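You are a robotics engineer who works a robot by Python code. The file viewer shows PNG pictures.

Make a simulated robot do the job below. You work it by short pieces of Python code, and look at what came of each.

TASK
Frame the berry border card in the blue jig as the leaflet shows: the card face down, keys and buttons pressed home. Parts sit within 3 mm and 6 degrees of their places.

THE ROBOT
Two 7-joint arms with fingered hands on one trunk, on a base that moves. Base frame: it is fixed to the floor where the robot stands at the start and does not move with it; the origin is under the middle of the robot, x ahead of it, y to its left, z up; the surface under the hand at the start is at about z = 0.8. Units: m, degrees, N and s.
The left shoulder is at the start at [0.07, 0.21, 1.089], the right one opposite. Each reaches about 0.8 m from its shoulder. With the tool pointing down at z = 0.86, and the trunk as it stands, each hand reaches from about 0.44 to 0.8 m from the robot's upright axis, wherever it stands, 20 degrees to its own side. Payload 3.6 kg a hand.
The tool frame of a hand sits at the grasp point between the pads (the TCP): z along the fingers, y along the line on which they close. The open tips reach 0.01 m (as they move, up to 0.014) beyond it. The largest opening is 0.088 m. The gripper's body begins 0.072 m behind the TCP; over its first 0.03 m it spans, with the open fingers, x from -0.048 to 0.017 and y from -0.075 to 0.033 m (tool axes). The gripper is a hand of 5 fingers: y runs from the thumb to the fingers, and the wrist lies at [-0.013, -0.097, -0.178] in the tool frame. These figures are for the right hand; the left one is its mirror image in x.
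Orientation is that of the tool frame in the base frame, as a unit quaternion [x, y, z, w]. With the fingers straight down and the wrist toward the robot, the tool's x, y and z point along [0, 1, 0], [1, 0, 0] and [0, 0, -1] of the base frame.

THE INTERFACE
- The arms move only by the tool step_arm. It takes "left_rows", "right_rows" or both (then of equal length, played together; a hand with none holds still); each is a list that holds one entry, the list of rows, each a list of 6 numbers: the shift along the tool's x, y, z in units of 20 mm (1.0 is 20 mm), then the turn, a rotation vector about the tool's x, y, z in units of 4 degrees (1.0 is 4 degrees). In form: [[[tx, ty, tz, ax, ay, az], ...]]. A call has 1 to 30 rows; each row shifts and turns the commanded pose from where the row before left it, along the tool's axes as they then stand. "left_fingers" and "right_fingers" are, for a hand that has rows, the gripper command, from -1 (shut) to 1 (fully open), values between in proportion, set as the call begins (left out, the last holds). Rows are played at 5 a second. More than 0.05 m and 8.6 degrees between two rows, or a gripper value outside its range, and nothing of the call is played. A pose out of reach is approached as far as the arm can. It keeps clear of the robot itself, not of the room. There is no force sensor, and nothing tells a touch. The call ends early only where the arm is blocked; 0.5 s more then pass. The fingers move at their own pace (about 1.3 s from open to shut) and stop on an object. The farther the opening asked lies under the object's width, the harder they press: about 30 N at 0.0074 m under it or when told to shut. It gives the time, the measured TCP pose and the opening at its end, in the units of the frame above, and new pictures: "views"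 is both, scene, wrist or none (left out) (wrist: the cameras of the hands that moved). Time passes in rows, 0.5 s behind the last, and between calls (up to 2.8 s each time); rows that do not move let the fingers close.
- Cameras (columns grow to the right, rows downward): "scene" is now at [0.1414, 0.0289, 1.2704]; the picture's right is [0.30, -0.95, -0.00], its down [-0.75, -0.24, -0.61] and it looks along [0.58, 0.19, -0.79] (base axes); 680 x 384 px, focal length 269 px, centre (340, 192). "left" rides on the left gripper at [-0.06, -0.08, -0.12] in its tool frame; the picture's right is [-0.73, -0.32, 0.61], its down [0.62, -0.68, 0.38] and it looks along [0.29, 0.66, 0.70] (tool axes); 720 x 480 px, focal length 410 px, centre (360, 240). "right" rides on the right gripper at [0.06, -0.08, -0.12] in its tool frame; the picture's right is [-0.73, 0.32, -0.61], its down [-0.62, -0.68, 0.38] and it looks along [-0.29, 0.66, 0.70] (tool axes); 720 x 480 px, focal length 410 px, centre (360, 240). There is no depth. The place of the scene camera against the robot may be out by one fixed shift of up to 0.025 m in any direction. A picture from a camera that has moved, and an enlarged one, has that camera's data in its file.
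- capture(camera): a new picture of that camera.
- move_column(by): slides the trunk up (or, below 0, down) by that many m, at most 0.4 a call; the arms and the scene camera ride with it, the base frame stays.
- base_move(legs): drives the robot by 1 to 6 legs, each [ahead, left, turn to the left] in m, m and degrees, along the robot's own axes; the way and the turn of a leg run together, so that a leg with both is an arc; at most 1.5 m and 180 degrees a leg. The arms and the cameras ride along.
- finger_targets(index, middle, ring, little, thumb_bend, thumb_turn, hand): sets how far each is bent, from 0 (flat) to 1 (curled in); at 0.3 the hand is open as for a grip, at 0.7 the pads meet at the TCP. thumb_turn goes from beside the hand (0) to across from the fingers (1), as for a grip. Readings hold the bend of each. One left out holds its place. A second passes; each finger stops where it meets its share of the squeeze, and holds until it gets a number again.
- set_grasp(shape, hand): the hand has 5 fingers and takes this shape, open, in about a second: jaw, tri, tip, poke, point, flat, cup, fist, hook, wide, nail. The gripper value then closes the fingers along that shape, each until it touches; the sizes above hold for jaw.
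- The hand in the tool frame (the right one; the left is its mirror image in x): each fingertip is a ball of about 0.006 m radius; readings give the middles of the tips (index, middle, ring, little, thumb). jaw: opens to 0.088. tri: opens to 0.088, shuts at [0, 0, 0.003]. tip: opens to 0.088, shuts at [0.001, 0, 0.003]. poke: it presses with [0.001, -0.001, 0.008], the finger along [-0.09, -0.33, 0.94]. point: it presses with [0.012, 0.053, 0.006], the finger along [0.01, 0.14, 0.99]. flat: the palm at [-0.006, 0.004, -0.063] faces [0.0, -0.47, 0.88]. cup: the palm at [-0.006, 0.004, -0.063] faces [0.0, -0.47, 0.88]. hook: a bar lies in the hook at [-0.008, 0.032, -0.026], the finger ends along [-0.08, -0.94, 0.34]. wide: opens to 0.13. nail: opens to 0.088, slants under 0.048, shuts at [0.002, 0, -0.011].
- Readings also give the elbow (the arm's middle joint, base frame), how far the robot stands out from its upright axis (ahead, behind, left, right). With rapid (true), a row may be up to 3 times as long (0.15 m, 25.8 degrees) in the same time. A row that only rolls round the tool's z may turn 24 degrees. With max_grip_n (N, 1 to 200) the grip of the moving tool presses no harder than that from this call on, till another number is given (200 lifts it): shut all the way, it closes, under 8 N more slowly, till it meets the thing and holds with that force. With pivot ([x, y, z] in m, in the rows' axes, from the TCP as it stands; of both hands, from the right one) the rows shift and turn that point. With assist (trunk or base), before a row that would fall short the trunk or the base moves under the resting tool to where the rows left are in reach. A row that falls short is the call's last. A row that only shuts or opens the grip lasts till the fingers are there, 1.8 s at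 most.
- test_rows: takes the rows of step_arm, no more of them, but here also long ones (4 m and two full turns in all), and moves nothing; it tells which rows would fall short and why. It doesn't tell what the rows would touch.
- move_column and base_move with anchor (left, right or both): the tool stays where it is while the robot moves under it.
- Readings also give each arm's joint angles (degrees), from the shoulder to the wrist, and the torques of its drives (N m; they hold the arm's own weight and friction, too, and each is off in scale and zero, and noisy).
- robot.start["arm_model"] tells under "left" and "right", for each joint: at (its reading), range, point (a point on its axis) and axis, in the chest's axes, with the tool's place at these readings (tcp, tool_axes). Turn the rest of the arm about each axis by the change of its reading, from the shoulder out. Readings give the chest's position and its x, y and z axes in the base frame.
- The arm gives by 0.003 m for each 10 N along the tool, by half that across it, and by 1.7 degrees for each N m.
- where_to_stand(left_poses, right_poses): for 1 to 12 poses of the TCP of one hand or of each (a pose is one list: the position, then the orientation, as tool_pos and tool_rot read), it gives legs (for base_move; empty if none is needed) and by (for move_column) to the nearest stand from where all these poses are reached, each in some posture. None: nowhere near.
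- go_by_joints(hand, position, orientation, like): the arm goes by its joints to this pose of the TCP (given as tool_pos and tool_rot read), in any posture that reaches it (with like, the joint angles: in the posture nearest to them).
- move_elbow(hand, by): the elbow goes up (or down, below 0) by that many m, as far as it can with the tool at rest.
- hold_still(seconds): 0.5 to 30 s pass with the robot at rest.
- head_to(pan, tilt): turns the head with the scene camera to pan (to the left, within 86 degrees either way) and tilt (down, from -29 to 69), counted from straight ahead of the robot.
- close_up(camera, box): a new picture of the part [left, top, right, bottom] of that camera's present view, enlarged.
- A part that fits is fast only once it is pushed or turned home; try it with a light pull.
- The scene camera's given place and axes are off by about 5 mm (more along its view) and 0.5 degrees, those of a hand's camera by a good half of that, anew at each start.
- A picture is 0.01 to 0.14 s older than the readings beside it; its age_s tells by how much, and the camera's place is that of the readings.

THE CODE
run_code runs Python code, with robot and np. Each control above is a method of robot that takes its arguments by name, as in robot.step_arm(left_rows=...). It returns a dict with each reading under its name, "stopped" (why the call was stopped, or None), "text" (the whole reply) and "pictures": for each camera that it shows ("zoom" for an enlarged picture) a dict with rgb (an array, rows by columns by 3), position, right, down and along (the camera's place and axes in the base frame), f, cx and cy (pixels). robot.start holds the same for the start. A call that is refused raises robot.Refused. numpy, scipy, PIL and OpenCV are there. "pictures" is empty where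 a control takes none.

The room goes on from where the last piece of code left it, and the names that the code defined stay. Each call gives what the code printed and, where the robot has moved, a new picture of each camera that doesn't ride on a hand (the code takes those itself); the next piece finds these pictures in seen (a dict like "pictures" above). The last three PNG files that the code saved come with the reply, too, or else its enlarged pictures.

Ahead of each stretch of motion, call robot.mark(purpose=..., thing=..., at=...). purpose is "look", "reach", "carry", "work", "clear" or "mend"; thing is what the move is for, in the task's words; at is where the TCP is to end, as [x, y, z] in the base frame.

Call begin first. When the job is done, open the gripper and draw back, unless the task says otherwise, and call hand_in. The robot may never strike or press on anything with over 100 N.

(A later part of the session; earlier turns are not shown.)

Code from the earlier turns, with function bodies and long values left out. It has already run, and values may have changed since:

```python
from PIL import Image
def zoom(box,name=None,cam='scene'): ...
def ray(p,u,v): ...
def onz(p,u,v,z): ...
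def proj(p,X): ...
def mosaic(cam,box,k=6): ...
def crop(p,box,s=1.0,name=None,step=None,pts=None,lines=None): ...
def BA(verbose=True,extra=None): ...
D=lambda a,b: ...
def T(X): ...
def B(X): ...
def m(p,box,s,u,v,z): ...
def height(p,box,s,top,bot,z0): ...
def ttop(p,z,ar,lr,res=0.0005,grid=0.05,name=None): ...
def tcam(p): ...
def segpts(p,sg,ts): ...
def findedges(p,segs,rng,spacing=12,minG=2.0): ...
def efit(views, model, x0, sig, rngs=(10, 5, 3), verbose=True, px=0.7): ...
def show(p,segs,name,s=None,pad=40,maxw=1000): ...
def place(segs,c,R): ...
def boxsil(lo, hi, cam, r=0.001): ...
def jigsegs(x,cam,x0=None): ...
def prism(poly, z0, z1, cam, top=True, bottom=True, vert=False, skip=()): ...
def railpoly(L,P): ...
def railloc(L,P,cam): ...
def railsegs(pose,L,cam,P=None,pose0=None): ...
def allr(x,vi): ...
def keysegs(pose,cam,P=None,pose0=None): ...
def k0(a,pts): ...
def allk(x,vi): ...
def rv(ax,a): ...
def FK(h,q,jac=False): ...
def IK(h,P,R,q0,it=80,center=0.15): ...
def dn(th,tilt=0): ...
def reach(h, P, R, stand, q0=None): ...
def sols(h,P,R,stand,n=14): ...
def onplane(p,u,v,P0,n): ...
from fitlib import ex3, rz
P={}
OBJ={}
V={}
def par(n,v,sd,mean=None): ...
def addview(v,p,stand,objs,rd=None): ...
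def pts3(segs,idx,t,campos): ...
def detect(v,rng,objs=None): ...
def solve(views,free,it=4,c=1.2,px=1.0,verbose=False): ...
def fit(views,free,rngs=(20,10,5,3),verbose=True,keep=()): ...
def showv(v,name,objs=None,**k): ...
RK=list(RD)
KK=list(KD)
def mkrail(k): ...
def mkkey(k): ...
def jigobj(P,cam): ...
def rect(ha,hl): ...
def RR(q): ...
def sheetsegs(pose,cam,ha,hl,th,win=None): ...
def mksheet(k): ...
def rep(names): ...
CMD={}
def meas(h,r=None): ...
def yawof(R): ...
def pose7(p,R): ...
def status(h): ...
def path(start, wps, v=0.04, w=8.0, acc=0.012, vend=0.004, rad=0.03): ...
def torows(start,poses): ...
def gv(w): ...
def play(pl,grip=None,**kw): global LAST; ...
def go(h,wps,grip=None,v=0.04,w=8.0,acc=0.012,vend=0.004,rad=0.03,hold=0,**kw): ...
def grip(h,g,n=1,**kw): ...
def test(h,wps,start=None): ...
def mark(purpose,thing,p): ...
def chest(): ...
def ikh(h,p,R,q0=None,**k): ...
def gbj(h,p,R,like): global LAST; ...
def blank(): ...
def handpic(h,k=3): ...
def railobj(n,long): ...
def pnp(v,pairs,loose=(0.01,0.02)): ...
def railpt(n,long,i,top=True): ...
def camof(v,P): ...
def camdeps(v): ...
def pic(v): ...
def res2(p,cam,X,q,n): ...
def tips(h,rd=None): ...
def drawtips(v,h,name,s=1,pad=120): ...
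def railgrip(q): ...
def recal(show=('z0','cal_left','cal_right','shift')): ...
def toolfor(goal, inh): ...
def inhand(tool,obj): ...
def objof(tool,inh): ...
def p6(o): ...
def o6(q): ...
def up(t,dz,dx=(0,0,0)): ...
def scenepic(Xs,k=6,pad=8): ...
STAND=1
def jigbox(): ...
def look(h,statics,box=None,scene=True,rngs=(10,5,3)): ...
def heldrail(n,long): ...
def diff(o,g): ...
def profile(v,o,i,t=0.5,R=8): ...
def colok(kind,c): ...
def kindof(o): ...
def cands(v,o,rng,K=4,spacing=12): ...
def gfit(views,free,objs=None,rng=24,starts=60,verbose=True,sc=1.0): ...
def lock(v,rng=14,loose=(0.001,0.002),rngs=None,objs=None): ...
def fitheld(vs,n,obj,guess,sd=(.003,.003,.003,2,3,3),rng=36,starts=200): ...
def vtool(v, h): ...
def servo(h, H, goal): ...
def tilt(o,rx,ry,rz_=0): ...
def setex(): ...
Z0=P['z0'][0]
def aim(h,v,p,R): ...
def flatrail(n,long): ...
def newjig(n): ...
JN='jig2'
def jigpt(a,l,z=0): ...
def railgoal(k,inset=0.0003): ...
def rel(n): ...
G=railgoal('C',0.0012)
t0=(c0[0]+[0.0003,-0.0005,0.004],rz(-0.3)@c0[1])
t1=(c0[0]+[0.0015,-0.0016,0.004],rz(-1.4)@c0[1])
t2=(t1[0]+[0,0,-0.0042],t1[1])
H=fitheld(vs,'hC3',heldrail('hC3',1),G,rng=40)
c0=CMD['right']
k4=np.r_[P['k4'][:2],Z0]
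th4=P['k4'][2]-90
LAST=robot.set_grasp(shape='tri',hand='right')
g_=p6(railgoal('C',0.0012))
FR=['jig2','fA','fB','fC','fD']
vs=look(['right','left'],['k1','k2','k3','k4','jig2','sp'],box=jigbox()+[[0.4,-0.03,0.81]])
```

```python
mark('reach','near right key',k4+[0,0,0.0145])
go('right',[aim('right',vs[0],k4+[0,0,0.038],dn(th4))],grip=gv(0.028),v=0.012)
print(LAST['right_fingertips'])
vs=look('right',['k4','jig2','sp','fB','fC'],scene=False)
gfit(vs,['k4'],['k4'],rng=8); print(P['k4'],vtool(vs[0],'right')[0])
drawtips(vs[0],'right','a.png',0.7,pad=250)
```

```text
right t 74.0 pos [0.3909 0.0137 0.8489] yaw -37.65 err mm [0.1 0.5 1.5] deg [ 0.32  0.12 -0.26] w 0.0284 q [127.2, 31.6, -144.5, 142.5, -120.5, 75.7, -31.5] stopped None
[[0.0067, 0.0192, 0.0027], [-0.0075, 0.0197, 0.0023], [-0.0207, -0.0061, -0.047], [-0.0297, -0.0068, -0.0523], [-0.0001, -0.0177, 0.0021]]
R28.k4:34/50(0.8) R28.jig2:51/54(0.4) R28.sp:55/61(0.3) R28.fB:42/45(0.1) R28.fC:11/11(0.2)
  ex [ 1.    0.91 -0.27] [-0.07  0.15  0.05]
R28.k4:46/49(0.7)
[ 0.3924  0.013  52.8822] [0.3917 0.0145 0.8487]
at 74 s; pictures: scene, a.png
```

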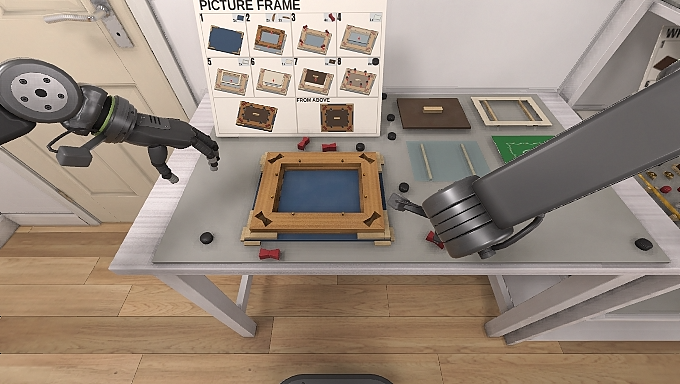

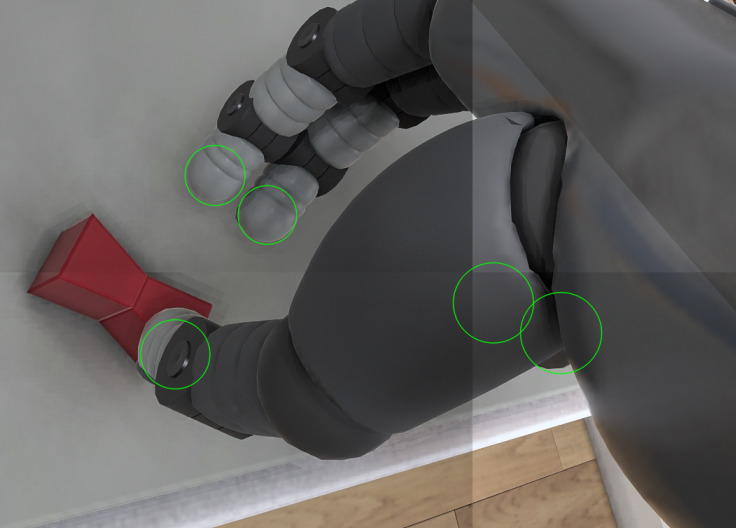

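```python
def aim2(h,v,p,R):
    t_=vtool(v,h); return CMD[h][0]+np.array(p)-t_[0],R
k4=np.r_[P['k4'][:2],Z0]; th4=P['k4'][2]-90
go('right',[aim2('right',vs[0],k4+[0,0,0.0138],dn(th4))],v=0.010)
grip('right',-1,max_grip_n=10); print(LAST['right_fingertips'])
kin=meas('right',V[vs[0]]['rd'])[0]-vtool(vs[0],'right')[0]
INH=inhand(meas('right'),(k4+kin,rz(P['k4'][2]))); print(INH[0])
def rpt(k,i):
    n='f'+k; q=railpoly(P['rl'][int(k in 'CD')],dict(zip(RK,P['rd'])))[i]; return np.array([P[n][0],P[n][1],0])+rz(P[n][2])@[q[0],q[1],0]
def pocket(c):
    ks={'NR':'BC','NL':'AC','FR':'BD','FL':'AD'}[c]; cc=jigpt(0.081*(1 if c[0]=='F' else -1),0.103*(1 if c[1]=='L' else -1)); out=[]
    for k in ks:
        best=min(([rpt(k,i) for i in I] for I in((1,2,3,4),(7,8,9,10))),key=lambda q:np.linalg.norm(q[0][:2]-cc[:2])); out.append((best[0]+best[3])/2)
    y=(45 if c in('NL','FR') else -45)+P[JN][2]; d=rz(y).T@(out[0]-out[1])
    print(c,'gap %.2f shear %.2f'%(abs(d[0])*1000,d[1]*1000))
    p_=(out[0]+out[1])/2; p_[2]=P['z0'][0]+P['jd'][2]+P['rd'][2]; return p_,y
for c in('NR','NL','FR','FL'): print(pocket(c))
pp,py=pocket('NR'); G=(pp,rz(py+180)); tg=toolfor(G,INH); print(tg[0],yawof(tg[1]))
mark('carry','near right key',tg[0]+[0,0,-0.003])
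c0=CMD['right']; hv=up(tg,0.006)
go('right',[up(c0,0.05),up(hv,0.022),(hv[0],hv[1],0.008)],v=0.035,hold=1)
def heldkey(n): return ([n,'kd'],lambda P,cam:keysegs(P[n],cam,dict(zip(KK,P['kd']))))
vs=look(['right','left'],FR)
H=fitheld(vs,'hk4',heldkey('hk4'),objof(meas('right'),INH),sd=(.002,.002,.002,3,4,4),rng=30); diff(H,G)
showv(vs[0],'a.png',objs=['hk4'],pad=150,maxw=700); showv(vs[2],'b.png',objs=['hk4'],pad=80,maxw=600)
```

```text
right t 75.1 pos [0.3913 0.0112 0.8225] yaw -37.34 err mm [-0.2 -0.5  1.4] deg [ 0.25  0.33 -0.22] w 0.0272 q [122.1, 30.5, -146.1, 140.9, -125.7, 75.8, -28.8] stopped None
right t 76.6 pos [0.3912 0.0112 0.8224] yaw -37.18 err mm [-0.3 -0.5  1.3] deg [ 0.28  0.23 -0.06] w 0.0061 q [122.1, 30.5, -146.1, 140.9, -125.7, 75.8, -28.8] stopped None
[[0.0068, 0.0084, 0.0032], [-0.008, 0.0085, 0.0031], [-0.0204, -0.006, -0.0485], [-0.0317, -0.0064, -0.0529], [0.0007, -0.009, 0.0021]]
[ 0.001  -0.0002  0.0135]
NR gap 0.05 shear -0.14
(array([0.4274, 0.1333, 0.8345]), np.float64(-44.903755270034296))
NL gap 0.14 shear 1.37
(array([0.4275, 0.3401, 0.8345]), np.float64(45.096244729965704))
FR gap 0.23 shear -0.75
(array([0.589 , 0.1337, 0.8345]), np.float64(45.096244729965704))
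FL gap 0.09 shear 0.99
(array([0.5886, 0.3405, 0.8345]), np.float64(-44.903755270034296))
NR gap 0.05 shear -0.14
[0.4284 0.1327 0.848 ] 45.03616487054015
right t 80.7 pos [0.428  0.1333 0.8552] yaw 44.84 err mm [-0.4  0.6  1.2] deg [ 0.09 -0.   -0.19] w 0.0064 q [111.0, 44.8, -124.4, 130.3, -124.5, 40.1, -122.3] stopped None
R29.jig2:92/103(0.1) R29.fA:89/94(0.3) R29.fB:28/32(0.5) R29.fC:91/107(0.5) R29.fD:74/80(0.5)
  ex [-0.51  0.54  0.26] [-0.04  0.07  0.13]
L29.jig2:94/96(0.2) L29.fA:101/112(0.4) L29.fB:80/81(0.5) L29.fC:87/119(0.6) L29.fD:109/111(0.3)
  ex [ 0.4  -0.59  0.21] [-0.1   0.   -0.09]
S29.jig2:115/122(0.2) S29.fA:126/131(0.1) S29.fB:51/59(0.3) S29.fC:112/124(0.4) S29.fD:130/137(0.4)
  ex [-0.25  0.16  0.01] [ 0.   -0.02  0.01]
R29.hk4:46/47(0.2) S29.hk4:17/22(0.7)
hk4 [  0.4276   0.1329   0.8427 134.8389   1.5551  -1.0568] sd [0.0002 0.0001 0.0003 0.2534 0.3354 0.3102] vs guess [ 0.6  -1.06  1.01 -0.06  1.62 -0.99]
  off mm [ 0.22 -0.44  8.18] deg [-0.35  1.85 -0.26]
at 81 s; pictures: scene, a.png, b.png
```

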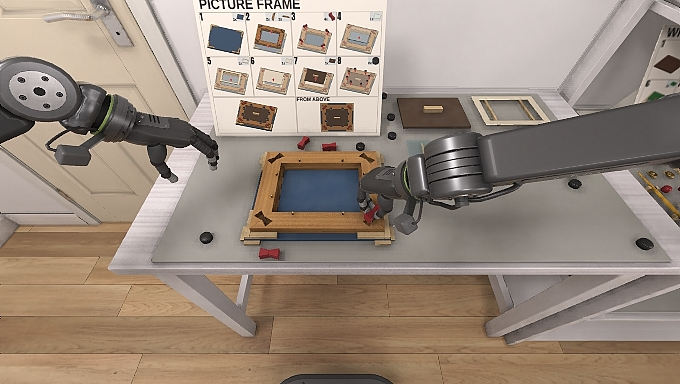

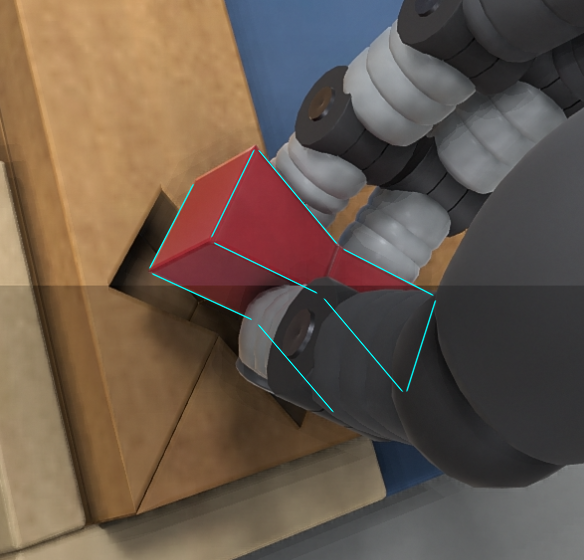

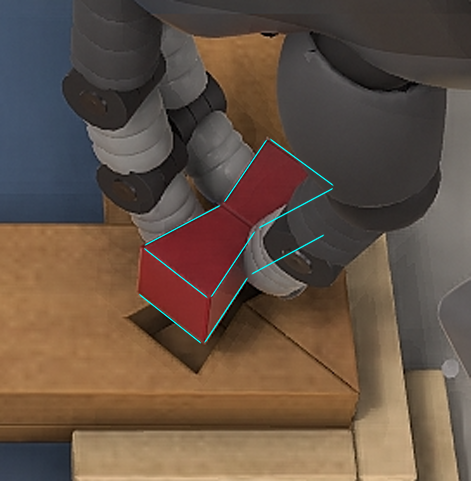

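```python
go('right',[servo('right',H,up(G,0.0012))],v=0.003,vend=0.0015)
vs=look(['right'],FR)
H=fitheld(vs,'hk4b',heldkey('hk4b'),up(G,0.0012),sd=(.002,.002,.002,3,4,4),rng=24); diff(H,G)
showv(vs[0],'a.png',objs=['hk4b'],pad=100,maxw=500)
```

```text
right t 82.0 pos [0.4279 0.1319 0.848 ] yaw 44.85 err mm [ 0.2 -1.2  0.9] deg [-0.02 -0.11 -0.45] w 0.0064 q [108.5, 45.5, -123.7, 131.3, -130.5, 41.1, -119.4] stopped None
R30.jig2:91/107(0.2) R30.fA:87/91(0.4) R30.fB:21/25(0.4) R30.fC:86/88(0.3) R30.fD:71/80(0.5)
  ex [-0.93  0.33 -0.23] [0.06 0.14 0.05]
S30.jig2:114/122(0.3) S30.fA:127/133(0.1) S30.fB:53/63(0.2) S30.fC:113/124(0.5) S30.fD:130/137(0.4)
  ex [-0.36  0.02 -0.04] [ 0.01 -0.02  0.01]
R30.hk4b:45/47(0.2) S30.hk4b:20/22(0.5)
hk4b [  0.4277   0.1331   0.8353 135.0326   0.2105  -0.267 ] sd [0.0002 0.0001 0.0002 0.2547 0.3368 0.306 ] vs guess [ 0.32 -0.18 -0.43 -0.06  0.21 -0.27]
  off mm [ 0.32 -0.18  0.77] deg [ 0.04  0.34 -0.06]
at 82 s; pictures: scene, a.png
```

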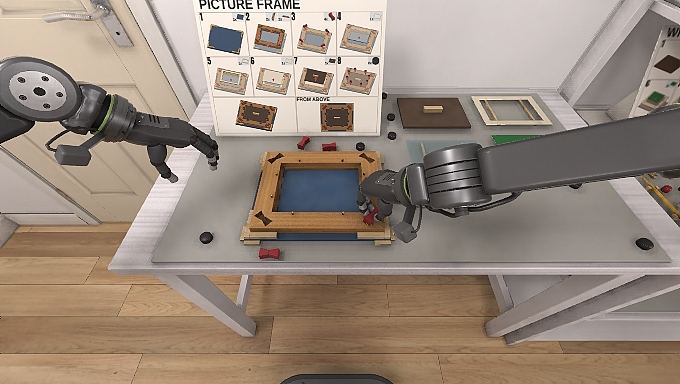

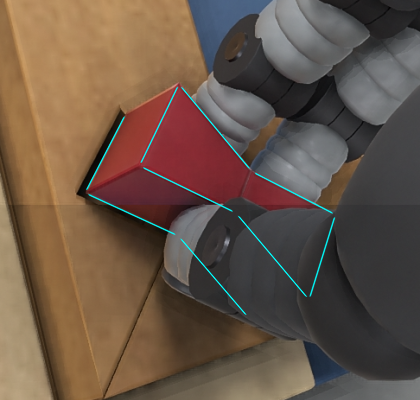

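```python
mark('work','near right key',CMD['right'][0]+[0,0,-0.005])
go('right',[servo('right',H,up(G,0.0003)),servo('right',H,up(G,-0.0045))],v=0.002,vend=0.0015,rad=0.0003)
vs=look(['right'],FR)
H=fitheld(vs,'hk4c',heldkey('hk4c'),up(G,-0.003),sd=(.001,.001,.003,3,4,4),rng=30); diff(H,G)
showv(vs[0],'a.png',objs=['hk4c'],pad=100,maxw=500); print(LAST['right_fingertips'])
```

```text
right t 83.1 pos [0.4283 0.1329 0.8443] yaw 44.96 err mm [ 0.9 -0.4  2.5] deg [ 0.12  0.17 -0.4 ] w 0.0061 q [107.8, 45.4, -123.7, 131.1, -131.2, 41.1, -119.2] stopped None
R31.jig2:91/110(0.3) R31.fA:86/89(0.4) R31.fB:16/22(0.1) R31.fC:81/83(0.5) R31.fD:71/80(0.6)
  ex [-1.58  0.31  0.57] [ 0.15  0.13 -0.06]
S31.jig2:114/121(0.3) S31.fA:126/131(0.1) S31.fB:52/62(0.3) S31.fC:110/122(0.5) S31.fD:127/137(0.4)
  ex [-0.08  0.02  0.16] [0.   0.   0.02]
R31.hk4c:44/47(0.4) S31.hk4c:17/21(0.3)
hk4c [  0.4283   0.1336   0.832  133.9124  -1.6387   0.6414] sd [0.0002 0.0001 0.0003 0.2569 0.3538 0.3111] vs guess [ 0.88  0.31  0.52 -1.18 -1.64  0.64]
  off mm [ 0.88  0.31 -2.48] deg [ 0.69 -1.62 -1.18]
[[0.0068, 0.0084, 0.0032], [-0.0075, 0.0078, 0.0024], [-0.0216, -0.004, -0.055], [-0.0309, -0.0051, -0.0589], [0.0004, -0.0086, 0.0023]]
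at 83 s; pictures: scene, a.png
```

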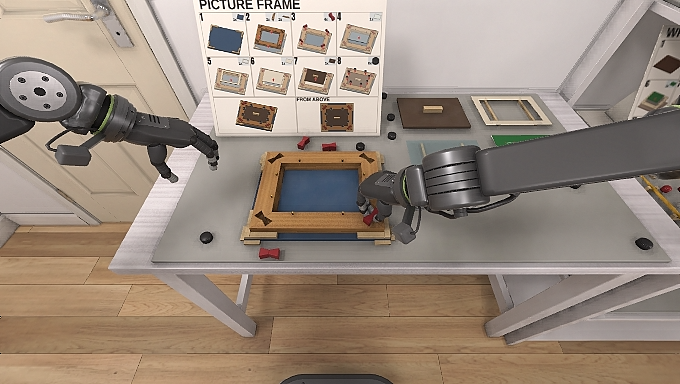

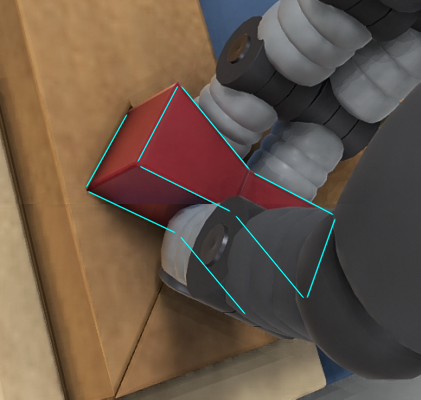

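```python
c0=CMD['right']
play({'right':[up(c0,0.0012),up(c0,0.0018),up(c0,0.0018)]},{'right':gv(0.020)})
go('right',[up(c0,0.022)],v=0.010)
vs=look(['right','left'],FR)
H=fitheld(vs,'hk4d',heldkey('hk4d'),up(G,-0.006),sd=(.001,.001,.005,2,4,4),rng=50); diff(H,G)
showv(vs[0],'a.png',objs=['hk4d'],pad=120,maxw=600); showv(vs[2],'b.png',objs=['hk4d'],pad=60,maxw=500)
```

```text
right t 84.3 pos [0.4282 0.1325 0.8444] yaw 44.85 err mm [ 0.8 -0.8  0.8] deg [-0.04  0.13 -0.51] w 0.023 q [107.9, 45.5, -123.7, 131.2, -131.1, 41.1, -119.3] stopped None
right t 85.5 pos [0.4266 0.135  0.8644] yaw 44.85 err mm [-0.8  1.7  0.6] deg [-0.04  0.13 -0.51] w 0.0197 q [111.3, 46.0, -123.1, 132.1, -126.4, 41.5, -121.2] stopped None
R32.jig2:92/104(0.4) R32.fA:96/103(0.4) R32.fB:39/45(0.2) R32.fC:96/112(0.4) R32.fD:73/77(0.5)
  ex [-0.36  0.8  -0.53] [ 0.03  0.21 -0.01]
L32.jig2:94/95(0.2) L32.fA:100/111(0.4) L32.fB:80/81(0.5) L32.fC:78/118(0.7) L32.fD:108/110(0.3)
  ex [ 0.36 -0.68  0.11] [-0.12 -0.01 -0.09]
S32.jig2:114/121(0.3) S32.fA:127/131(0.1) S32.fB:58/69(0.5) S32.fC:117/135(0.5) S32.fD:128/138(0.3)
  ex [-0.23  0.1   0.04] [ 0.01 -0.02  0.01]
R32.hk4d:32/32(0.1) S32.hk4d:15/15(0.4)
hk4d [  0.4275   0.1334   0.8233 135.3524  -1.4186  -0.5157] sd [0.0004 0.0002 0.0004 0.357  0.7244 0.7314] vs guess [ 0.1   0.13 -5.16  0.26 -1.42 -0.52]
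  off mm [  0.1    0.13 -11.16] deg [ 1.37 -0.63  0.26]
at 85 s; pictures: scene, a.png, b.png
```

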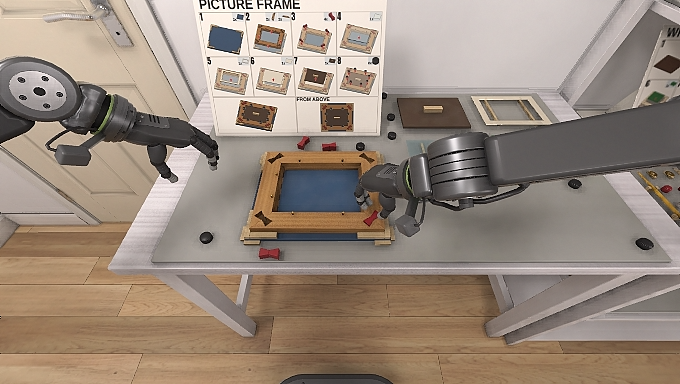

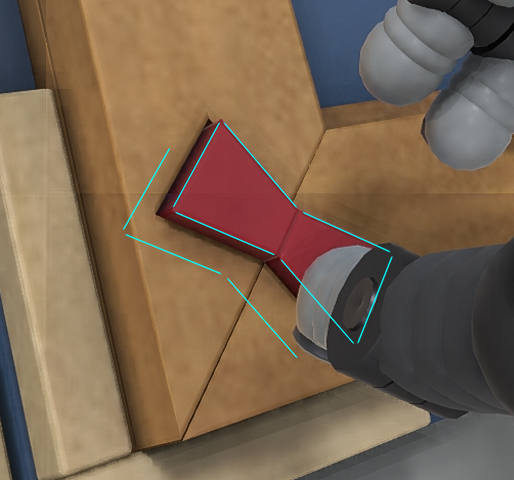

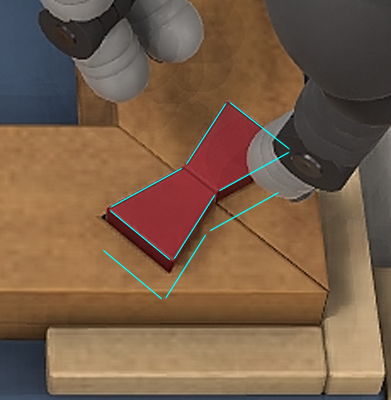

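```python
def force(h,rd0,rd1):
    q=rd1[h+'_joint angles']; p_,R_,J,pt=FK(h,q,True); dt=np.array(rd1[h+'_joint torques'])-rd0[h+'_joint torques']
    F=np.linalg.lstsq(J[:3].T,dt,rcond=None)[0]; return (chest()[1]@F).round(1)
ft=np.array(LAST['right_fingertips']); print(ft); mid=ft[:2].mean(0)
R_=dn(45.1); top=pp+[0,0,0.0028]
ct=top+[0,0,0.006]-R_@mid   # TCP at first touch
mark('work','near right key',ct+[0,0,-0.002])
a_=aim('right',vs[0],ct,R_)
go('right',[up(a_,0.004),(a_[0]+[0,0,0.001],R_,0.004)],v=0.008,rad=0.003); rd0=LAST
go('right',[up(a_,-0.008)],v=0.003,hold=1); print(force('right',rd0,LAST),LAST['right_fingertips'],meas('right')[0]-a_[0])
vs=look(['right','left'],FR)
H=fitheld(vs,'hk4e',heldkey('hk4e'),H,sd=(.001,.001,.002,2,3,3),rng=16); diff(H,G)
showv(vs[0],'a.png',objs=['hk4e'],pad=120,maxw=600)
```

```text
[[ 0.0066  0.0163  0.003 ]
 [-0.007   0.0162  0.004 ]
 [-0.0215 -0.0063 -0.0471]
 [-0.0311 -0.0068 -0.0523]
 [-0.0006 -0.0177  0.0024]]
right t 86.7 pos [0.4153 0.1197 0.8499] yaw 44.95 err mm [-1.3 -1.4  1.2] deg [ 0.1  -0.06 -0.15] w 0.0197 q [109.9, 48.5, -124.7, 133.2, -127.4, 40.7, -122.3] stopped None
right t 88.3 pos [0.4169 0.122  0.8464] yaw 44.95 err mm [0.4 1.  6.7] deg [ 0.59 -0.59 -0.15] w 0.0192 q [108.6, 48.6, -124.4, 133.0, -129.3, 40.5, -121.6] stopped None
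[ -1.3   0.8 -17.3] [[0.0066, 0.0152, 0.0032], [-0.0078, 0.0148, 0.0024], [-0.0215, -0.0063, -0.0471], [-0.0311, -0.0068, -0.0523], [-0.0006, -0.0177, 0.0024]] [ 0.0004  0.001  -0.0013]
R33.jig2:68/82(0.6) R33.fA:83/83(0.4) R33.fB:24/32(0.2) R33.fC:76/82(0.6) R33.fD:77/82(0.5)
  ex [-0.58  0.03  0.53] [0.02 0.18 0.01]
L33.jig2:92/94(0.2) L33.fA:98/111(0.4) L33.fB:70/81(0.5) L33.fC:76/117(0.8) L33.fD:108/110(0.3)
  ex [ 0.47 -0.64  0.03] [-0.13 -0.01 -0.06]
S33.jig2:111/121(0.3) S33.fA:125/133(0.1) S33.fB:88/106(0.4) S33.fC:116/132(0.6) S33.fD:129/139(0.4)
  ex [0.18 0.25 0.33] [-0.01  0.02  0.02]
R33.hk4e:33/35(0.2) S33.hk4e:12/13(0.3)
hk4e [  0.4272   0.1334   0.823  135.4393  -0.9521  -0.7121] sd [0.0003 0.0001 0.0003 0.352  0.6338 0.4399] vs guess [-0.35 -0.04 -0.29  0.09  0.47 -0.2 ]
  off mm [ -0.25   0.09 -11.45] deg [ 1.18 -0.16  0.34]
at 88 s; pictures: scene, a.png
```

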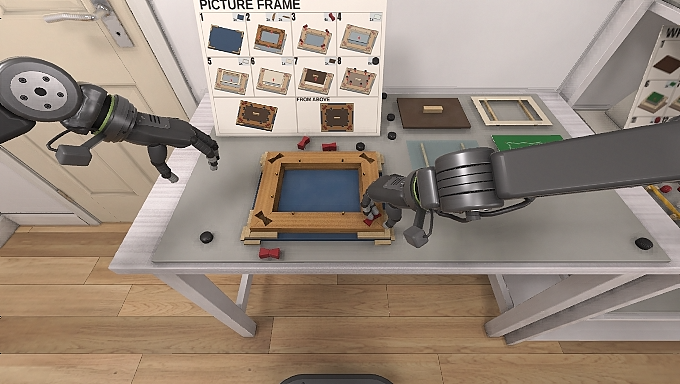

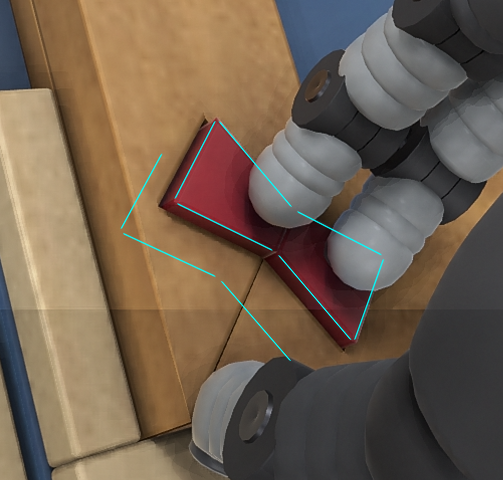

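```python
def zoomat(cam,X,k=6,v=None):
    p=robot.capture(camera=cam)['pictures'][cam]; p=dict(p,cam=cam); addview('tmp',p,STAND,[])
    if v: P['ex_tmp']=P['ex_'+v]
    uv=proj(pic('tmp'),np.array(X))[0]; V.pop('tmp'); P.pop('ex_tmp'); W,Hh=(680,384) if cam=='scene' else (720,480)
    l=float(np.clip(uv[0]-W/k/2,0,W-W/k)); t=float(np.clip(uv[1]-Hh/k/2,0,Hh-Hh/k))
    return zoom([l,t,l+W/k,t+Hh/k],cam=cam)
endp=pp+rz(135.1)@[0.010,0,0]
z1=zoomat('right',endp)
go('right',[up(a_,-0.0125)],v=0.003,hold=1); print(force('right',rd0,LAST),LAST['right_fingertips'],meas('right')[0]-a_[0])
z2=zoomat('right',endp)
Image.fromarray(np.concatenate([z1['rgb'],z2['rgb']],1).astype(np.uint8)).save('a.png')
```

```text
right t 89.2 pos [0.4177 0.1229 0.8479] yaw 44.84 err mm [ 1.1  1.8 12.7] deg [ 1.04 -0.97 -0.26] w 0.0172 q [108.2, 48.9, -124.2, 132.9, -130.1, 40.3, -121.4] stopped None
[ -1.6   3.1 -31.8] [[0.007, 0.0143, 0.0029], [-0.0067, 0.0158, 0.0028], [-0.0215, -0.0063, -0.0471], [-0.0311, -0.0068, -0.0523], [-0.0006, -0.0177, 0.0024]] [0.0011 0.0018 0.0002]
at 89 s; pictures: scene, a.png
```

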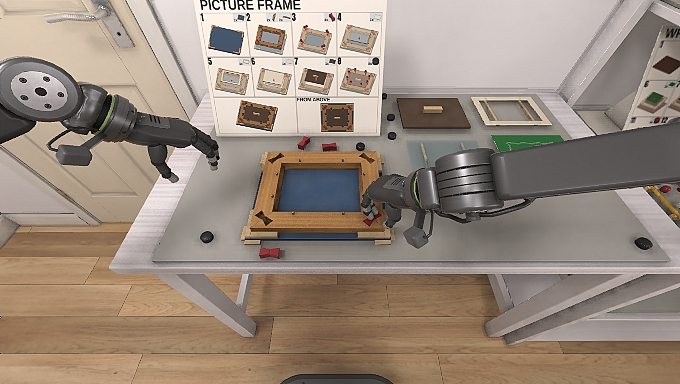

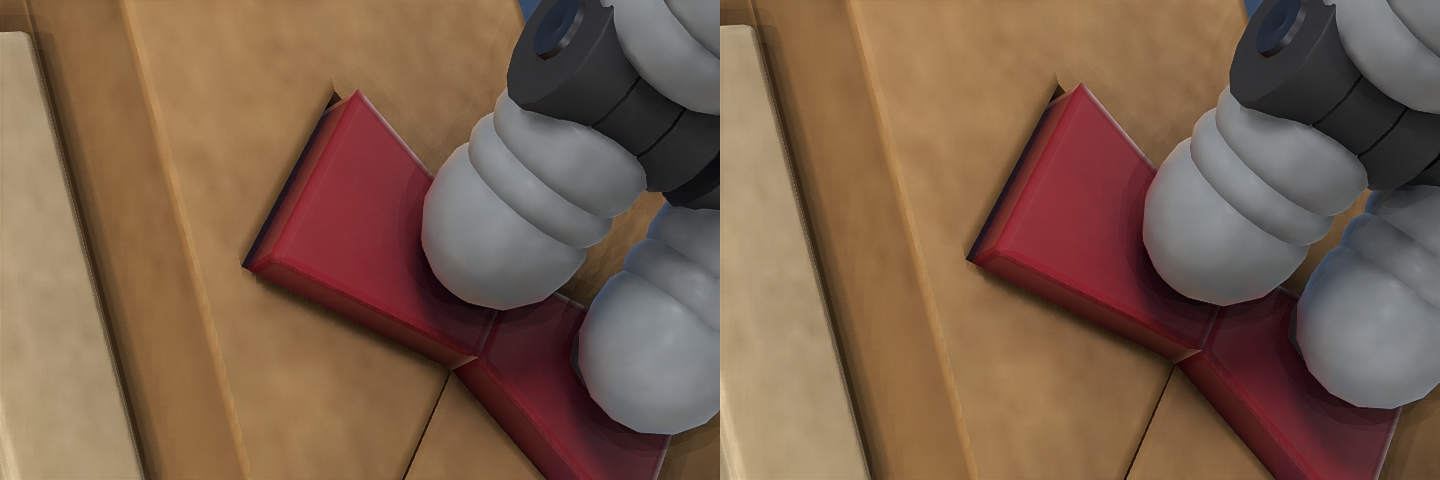

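```python
c0=CMD['right']; nxt=jigpt(0.035,-0.01,0.045)
mark('reach','far long rail, to line up its pockets',jigpt(0.045,-0.01,0.017))
go('right',[up(c0,0.036),(nxt,dn(8))],v=0.025,rad=0.015)
def measframe(hands=('right','left'),extra=()):
    vs=look(list(hands),FR)
    for k in 'ABCD': par('f'+k,P['f'+k],[.0007,.0007,.3])
    par(JN,P[JN],[.0005,.0005,.15])
    gfit(vs,FR+['ex_'+v for v in vs],rng=9,starts=30)
    for k in 'ABCD': rel('f'+k)
    for c in('NR','NL','FR','FL'): pocket(c)
    return vs
vs=measframe()
crop(V[vs[2]],[0,0,3000,3000],1.0,'a.png')
```

```text
right t 91.6 pos [0.5438 0.2263 0.8631] yaw 7.94 err mm [ 1.3 -0.8  1.3] deg [-0.08 -0.08 -0.06] w 0.0194 q [104.0, 16.1, -114.0, 100.6, -120.3, 62.1, -90.2] stopped None
R34.jig2:42/56(0.9) R34.fA:102/102(0.2) R34.fB:66/69(0.3) R34.fD:115/120(0.3)
  ex [-0.07  1.88  0.11] [-0.11  0.12  0.12]
L34.jig2:98/101(0.2) L34.fA:99/110(0.4) L34.fB:61/63(0.5) L34.fC:74/118(0.7) L34.fD:100/105(0.3)
  ex [ 0.3  -0.67 -0.04] [-0.11 -0.03 -0.05]
S34.jig2:116/124(0.2) S34.fA:128/132(0.1) S34.fB:104/129(0.3) S34.fC:115/135(0.6) S34.fD:107/116(0.4)
  ex [ 0.06  0.24 -0.05] [ 0.   -0.    0.01]
R34.jig2:41/53(0.4) R34.fA:102/102(0.1) R34.fB:64/69(0.3) R34.fD:113/121(0.3) L34.jig2:93/101(0.2) L34.fA:90/111(0.4) L34.fB:62/63(0.4) L34.fC:96/117(0.7) L34.fD:102/106(0.4) S34.jig2:119/127(0.2) S34.fA:127/132(0.2) S34.fB:104/130(0.4) S34.fC:110/128(0.4) S34.fD:104/116(0.5)
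fA [  0.7019 125.6679] -90.04
fB [   0.5147 -125.8362] 89.96
fC [-102.1918   -0.376 ] -0.35
fD [103.1201  -0.1815] -179.99
NR gap 0.27 shear 0.15
NL gap 0.17 shear 1.31
FR gap 0.04 shear -0.69
FL gap 0.02 shear 0.87
at 92 s; pictures: scene, a.png
```

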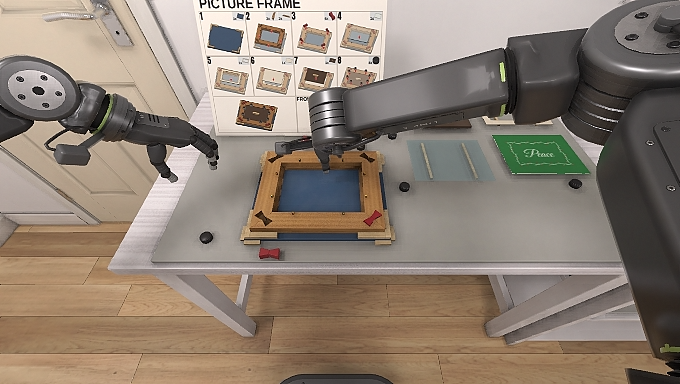

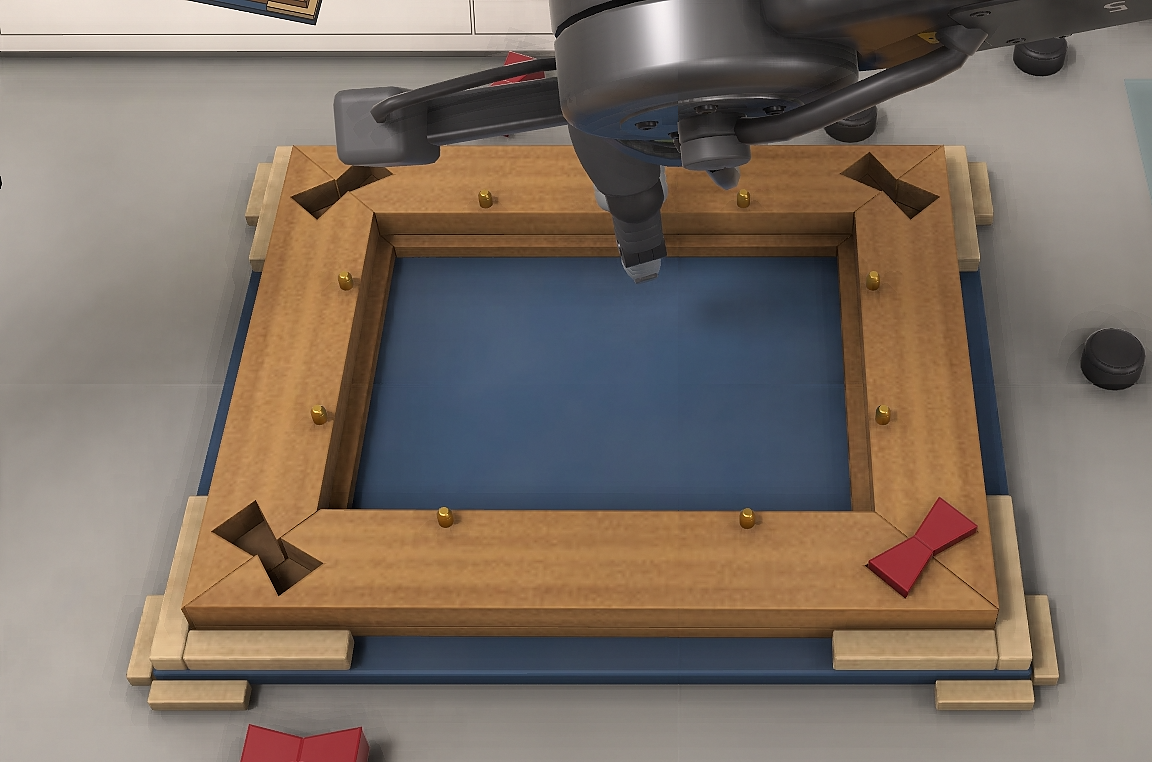

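```python
def check6(vs,ks='ABCD'):
    for k in ks:
        n='t'+k; g_=(np.r_[P['f'+k][:2],P['z0'][0]+P['jd'][2]],rz(P['f'+k][2]))
        fitheld(vs,n,heldrail(n,int(k in 'CD')),g_,sd=(.001,.001,.001,.5,1,1),rng=10,starts=30)
        for v in vs: V[v]['objs'].remove(n); V[v]['E'].pop(n,None)
check6(vs)
za=zoomat('left',pocket('NL')[0],k=4); zb=zoomat('left',pp,k=6)
Image.fromarray(np.concatenate([za['rgb'],zb['rgb']],1).astype(np.uint8)).save('a.png')
```

```text
R34.tA:102/102(0.1) L34.tA:100/110(0.3) S34.tA:128/132(0.2)
tA [  0.5081   0.3624   0.8167 -89.9124   0.012   -0.0628] sd [0.     0.     0.0001 0.0254 0.0343 0.1222] vs guess [ 0.05 -0.01 -0.1   0.02  0.01 -0.06]
R34.tB:66/69(0.5) L34.tB:62/63(0.3) S34.tB:111/130(0.4)
tB [ 0.5083  0.1108  0.8169 90.067   0.0567  0.3657] sd [0.0001 0.0001 0.0001 0.047  0.0586 0.148 ] vs guess [-0.04 -0.11  0.18 -0.    0.06  0.37]
L34.tC:95/117(0.7) S34.tC:107/129(0.4)
tC [ 0.4053  0.2362  0.8169 -0.2401 -0.0347  0.3956] sd [0.0001 0.0001 0.0002 0.048  0.082  0.1594] vs guess [-0.08 -0.01  0.14  0.   -0.03  0.4 ]
R34.tD:111/121(0.4) L34.tD:102/106(0.4) S34.tD:105/116(0.5)
tD [   0.6107    0.2367    0.8168 -179.885    -0.0013    0.0884] sd [0.0001 0.     0.0001 0.0641 0.0671 0.1387] vs guess [ 0.04 -0.    0.02  0.   -0.    0.09]
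NL gap 0.17 shear 1.31
at 92 s; pictures: a.png
```

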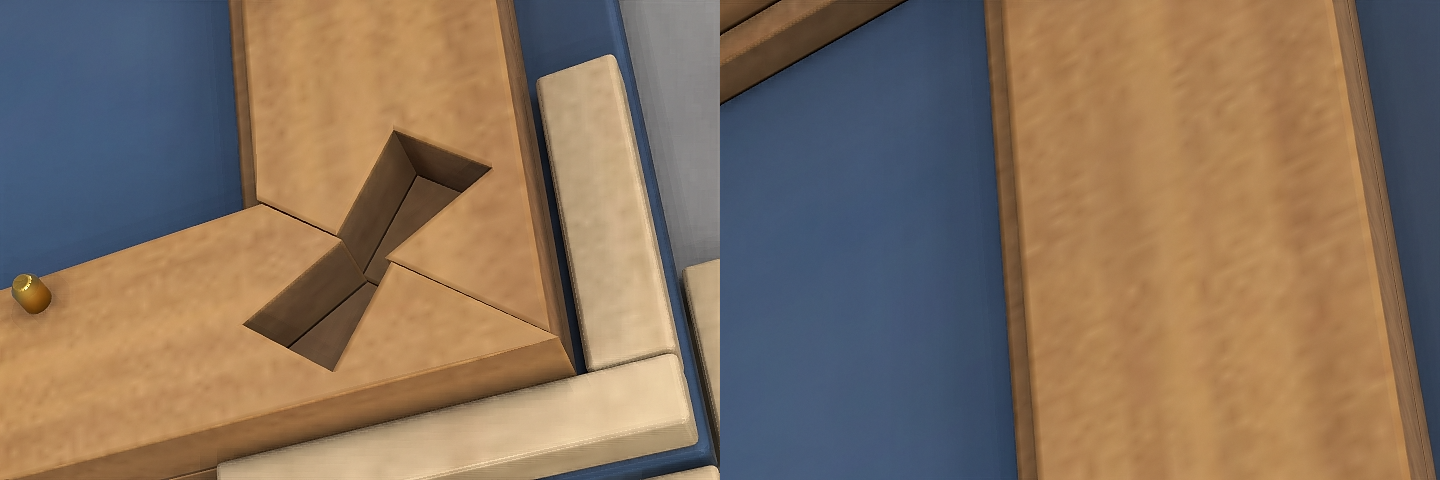

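```python
a_=aim('right',vs[0],jigpt(0.035,-0.003,0.0175),dn(6))
go('right',[a_],v=0.012)
vs=look(['right','left'],FR,scene=False)
drawtips(vs[1],'right','a.png',2.2,pad=130); print(vtool(vs[0],'right')[0]-jigpt(0,0),LAST['right_fingertips'])
drawtips(vs[0],'right','b.png',0.6,pad=200)
```

```text
right t 92.6 pos [0.5443 0.2326 0.8363] yaw 5.96 err mm [1.5 0.2 2.1] deg [-0.24  0.1  -0.04] w 0.0194 q [100.9, 13.8, -115.3, 98.3, -123.2, 62.4, -86.8] stopped None
R35.jig2:32/45(0.3) R35.fA:107/107(0.1) R35.fB:58/63(0.2) R35.fD:99/108(0.3)
  ex [ 0.44  0.47 -0.38] [-0.04  0.07  0.16]
L35.jig2:96/98(0.2) L35.fA:93/110(0.4) L35.fB:44/45(0.5) L35.fC:91/116(0.7) L35.fD:69/73(0.4)
  ex [ 0.32 -1.08  0.43] [-0.05 -0.03 -0.07]
[ 0.0371 -0.0035  0.0191] [[0.0075, 0.0165, 0.0029], [-0.0064, 0.0157, 0.0043], [-0.0215, -0.0063, -0.0471], [-0.0311, -0.0068, -0.0523], [-0.0006, -0.0177, 0.0024]]
at 93 s; pictures: scene, a.png, b.png
```

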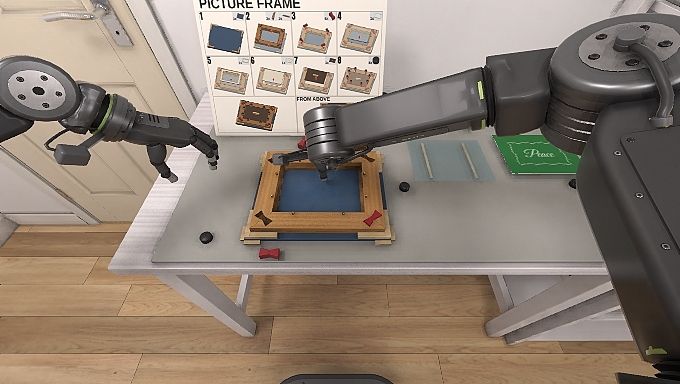

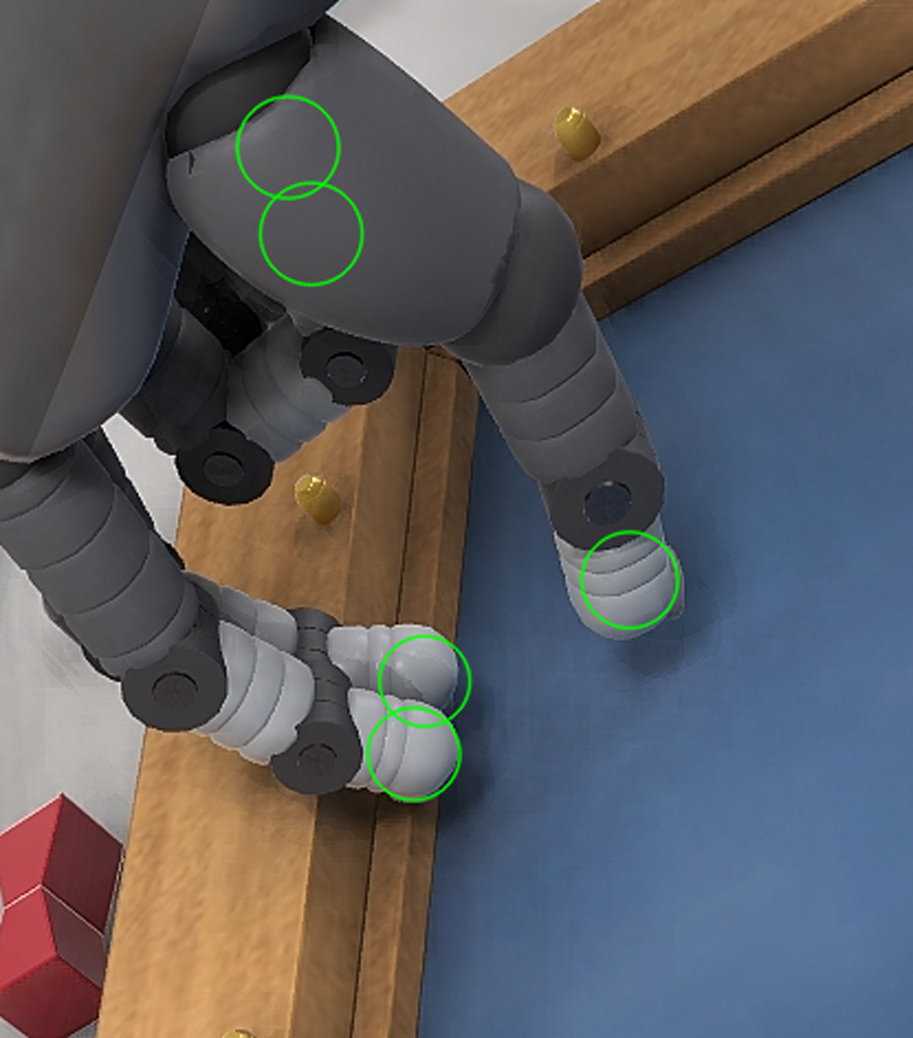

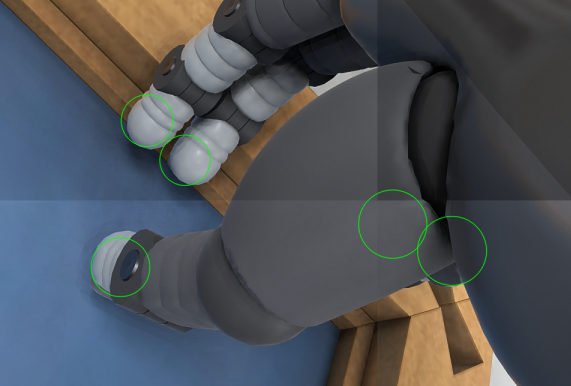

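```python
pc=pic(vs[1]); uv=proj(pc,tips('right',V[vs[1]]['rd'])); b0=np.array([int(uv[:,0].min()-130),int(uv[:,1].min()-130)]); tl=vtool(vs[0],'right')
for nm,q,x in [('iDIP',(317,760),0.013),('iPIP',(174,690),0.013),('tIP',(607,503),0.007),('tMCP',(510,280),0.0),('rPIP',(223,468),-0.014),('rDIP',(346,369),-0.015),('itip',(408,752),0.007),('ttip',(617,585),0.0)]:
    X=onplane(pc,*(b0+np.array(q)/2.2),tl[0]+tl[1][:,0]*x,tl[1][:,0]); print(nm,(tl[1].T@(X-tl[0])).round(4))
c0=CMD['right']; rd0=LAST
mark('work','far long rail, to line up its pockets',c0[0]+[0.007,0,0])
go('right',[(c0[0]+[0.0075,0,-0.001],c0[1])],v=0.003,vend=0.002); print(force('right',rd0,LAST),LAST['right_fingertips'][:2])
vs=measframe(); blank()
# leaflet
for v,q in [('S0',(900+943/1.5,700+162/1.5)),('L0',(200+544/0.75,1300+82/0.75))]: print(v,onz(pic(v),*q,Z0+0.004))
def tri2(rs):
    A=np.zeros((3,3));b=np.zeros(3)
    for o,d in rs: M=np.eye(3)-np.outer(d,d); A+=M; b+=M@o
    return np.linalg.solve(A,b)
def fullray(v,u,w):
    pc=pic(v); k=pc['f']/(268.57 if V[v]['cam']=='scene' else 410.08); W,Hh=(340,192) if V[v]['cam']=='scene' else (360,240)
    return ray(pc,(u-W)*k+pc['cx'],(w-Hh)*k+pc['cy'])
print('foot',tri2([ray(pic('S0'),900+943/1.5,700+162/1.5),ray(pic('L0'),200+544/0.75,1300+82/0.75)]),'top',tri2([fullray('L0',301,45),fullray('S1',676,117)]))
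```

```text
iDIP [ 0.013   0.0089 -0.0262]
iPIP [ 0.013   0.0156 -0.0443]
tIP [ 0.007  -0.0361 -0.0305]
tMCP [ 0.     -0.0402 -0.0546]
rPIP [-0.014   0.0056 -0.0484]
rDIP [-0.015  -0.0135 -0.049 ]
itip [ 0.007   0.0026 -0.0162]
ttip [-0.     -0.0282 -0.016 ]
right t 93.8 pos [0.5492 0.2325 0.8341] yaw 5.96 err mm [-1.1  0.1  0.9] deg [-0.17 -0.15 -0.04] w 0.0179 q [100.5, 13.4, -115.3, 96.6, -122.9, 61.7, -87.8] stopped None
[ 5.1 -0.2 -1.8] [[0.0075, 0.0165, 0.0029], [-0.0072, 0.011, 0.002]]
R36.jig2:34/48(0.4) R36.fA:83/105(0.4) R36.fB:59/63(0.5) R36.fD:109/119(0.3)
  ex [-0.78  0.9  -1.01] [-0.02  0.2   0.05]
L36.jig2:94/98(0.2) L36.fA:89/111(0.4) L36.fB:51/52(0.4) L36.fC:78/117(0.6) L36.fD:61/72(0.4)
  ex [ 0.67 -0.95  0.08] [-0.12  0.05 -0.11]
S36.jig2:122/132(0.2) S36.fA:120/125(0.1) S36.fB:103/130(0.5) S36.fC:111/131(0.5) S36.fD:81/90(0.3)
  ex [ 0.3  -0.11  0.06] [ 0.01  0.03 -0.01]
R36.jig2:33/49(0.5) R36.fA:105/105(0.1) R36.fB:57/62(0.2) R36.fD:111/117(0.1) L36.jig2:96/100(0.1) L36.fA:89/110(0.3) L36.fB:52/52(0.4) L36.fC:99/116(0.7) L36.fD:69/73(0.4) S36.jig2:123/130(0.2) S36.fA:122/125(0.1) S36.fB:107/130(0.5) S36.fC:108/127(0.4) S36.fD:81/89(0.5)
fA [  0.7304 125.6686] -90.04
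fB [   0.6623 -125.9738] 89.99
fC [-102.1916   -0.4389] -0.34
fD [103.7561  -0.238 ] -179.98
NR gap 0.44 shear 0.14
NL gap 0.25 shear 1.32
FR gap 0.44 shear -0.33
FL gap 0.43 shear 0.51
S0 [0.6923 0.0929 0.8126]
L0 [0.6918 0.0926 0.8126]
foot [0.6913 0.0927 0.8135] top [0.886  0.0928 1.0404]
at 94 s; pictures: scene
```

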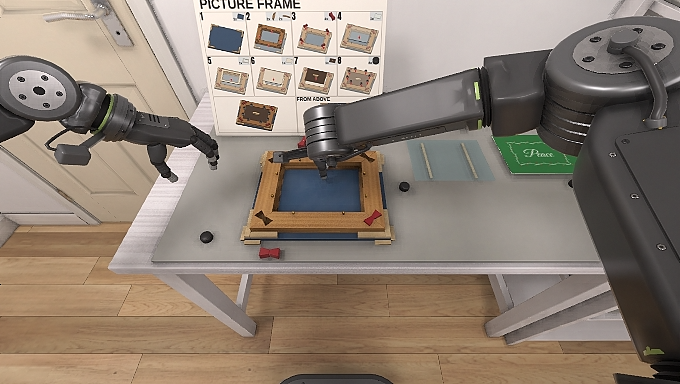

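```python
k2=np.r_[P['k2'][:2],Z0]; th2=P['k2'][2]-90; c0=CMD['right']
pFL,_=pocket('FL'); pFR,_=pocket('FR')
test('right',[up(c0,0.03),(k2+[0,0,0.05],dn(th2)),(k2+[0,0,0.014],dn(th2)),(k2+[0,0,0.06],dn(th2)),(pFL+[0,0,0.03],dn(45)),(pFL+[0,0,0.006],dn(45))])
test('right',[up(c0,0.03),(k2+[0,0,0.05],dn(th2)),(k2+[0,0,0.014],dn(th2)),(k2+[0,0,0.06],dn(th2)),(pFR+[0,0,0.03],dn(-45)),(pFR+[0,0,0.006],dn(-45))])
k1=np.r_[P['k1'][:2],Z0]; th1=P['k1'][2]+90
test('right',[up(c0,0.03),(k1+[0,0,0.05],dn(th1)),(k1+[0,0,0.014],dn(th1))])
for p_,th in [(pFL+[0,0,0.012],45),(pFR+[0,0,0.012],-45),(k1+[0,0,0.014],th1)]: print(ikh('right',p_,dn(th)))
k3=np.r_[P['k3'][:2],Z0]; th3=P['k3'][2]-90; pNL,_=pocket('NL')
for p_,th in [(k3+[0,0,0.05],th3),(k3+[0,0,0.014],th3),(pNL+[0,0,0.012],-45),(k3+[0,0,0.014],th3-90)]: print(ikh('left',p_,dn(th)))
test('left',[(k3+[0,0.02,0.07],dn(th3)),(k3+[0,0,0.014],dn(th3))])
```

```text
FL gap 0.43 shear 0.51
FR gap 0.44 shear -0.33
every row is in reach
right fingertips at the last pose, as now bent (base frame): [[0.501, 0.481, 0.839], [0.51, 0.469, 0.84], [0.513, 0.447, 0.889], [0.521, 0.441, 0.894], [0.489, 0.449, 0.839]]
every row is in reach
right fingertips at the last pose, as now bent (base frame): [[0.562, 0.26, 0.839], [0.55, 0.25, 0.84], [0.528, 0.247, 0.889], [0.522, 0.24, 0.894], [0.53, 0.271, 0.839]]
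right hand would fall short: row 2, 3 (row 2: joint 7 at its end (1 is at the shoulder); short by 0.037 m and 18.0 degrees; another posture of the arm reaches the last pose; with assist the robot looks for a place from which the rows are in reach)
right fingertips at the last pose, as now bent (base frame): [[0.576, 0.443, 0.821], [0.589, 0.436, 0.822], [0.6, 0.417, 0.871], [0.61, 0.414, 0.876], [0.577, 0.41, 0.821]]
(array([  90.79  ,    1.4696, -103.0632,   66.3031, -100.5126,   44.1883, -152.2284]), np.float64(2.4252149654983624e-16), np.float64(19.771570122100087), array([0.3798, 0.0175, 1.0798]))
(array([ 109.1577,    7.2594, -129.2473,   83.3477,  -99.549 ,   74.2463,  -57.941 ]), np.float64(1.771234033497527e-16), np.float64(6.7537375214046875), array([ 0.3686, -0.0194,  1.1656]))
(array([  79.9631,  -11.968 ,  -71.1919,   13.6351,  -84.2951,   57.9478, -172.    ]), np.float64(0.30922990351716556), np.float64(0.0), array([0.3636, 0.0875, 1.04  ]))
NL gap 0.25 shear 1.32
(array([ 112.2614,   40.8602, -124.5767,  144.    ,   45.2483,  -78.3009,  114.9561]), np.float64(0.04286201860723365), np.float64(0.0), array([0.3052, 0.5999, 1.1603]))
(array([ 102.2882,   40.8635, -124.6735,  144.    ,   36.3338,  -80.9973,  114.9842]), np.float64(0.023950427894564745), np.float64(0.0), array([0.3153, 0.6   , 1.1183]))
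(array([ 75.4616,  62.5132, -85.9702, 130.6309,  62.3919, -54.0881,  28.6306]), np.float64(1.6759162300618237e-16), np.float64(13.369122490118258), array([0.232 , 0.6757, 1.0416]))
(array([ 70.0845,  60.9473, -84.17  , 127.1344,  94.0176, -53.8596, -32.0894]), np.float64(2.05149341147761e-16), np.float64(16.865604733429947), array([0.2344, 0.6711, 1.0251]))
left hand would fall short: row 1, 2 (row 1: joint 4 at its end (1 is at the shoulder); short by 0.052 m and 19.0 degrees; the last pose is in reach with the trunk moved by 0.05 m; with assist the robot looks for a place from which the rows are in reach)
left fingertips at the last pose, as now bent (base frame): [[0.315, 0.396, 0.819], [0.312, 0.41, 0.819], [0.309, 0.423, 0.822], [0.308, 0.437, 0.832], [0.25, 0.388, 0.819]]
at 94 s; pictures: scene
```

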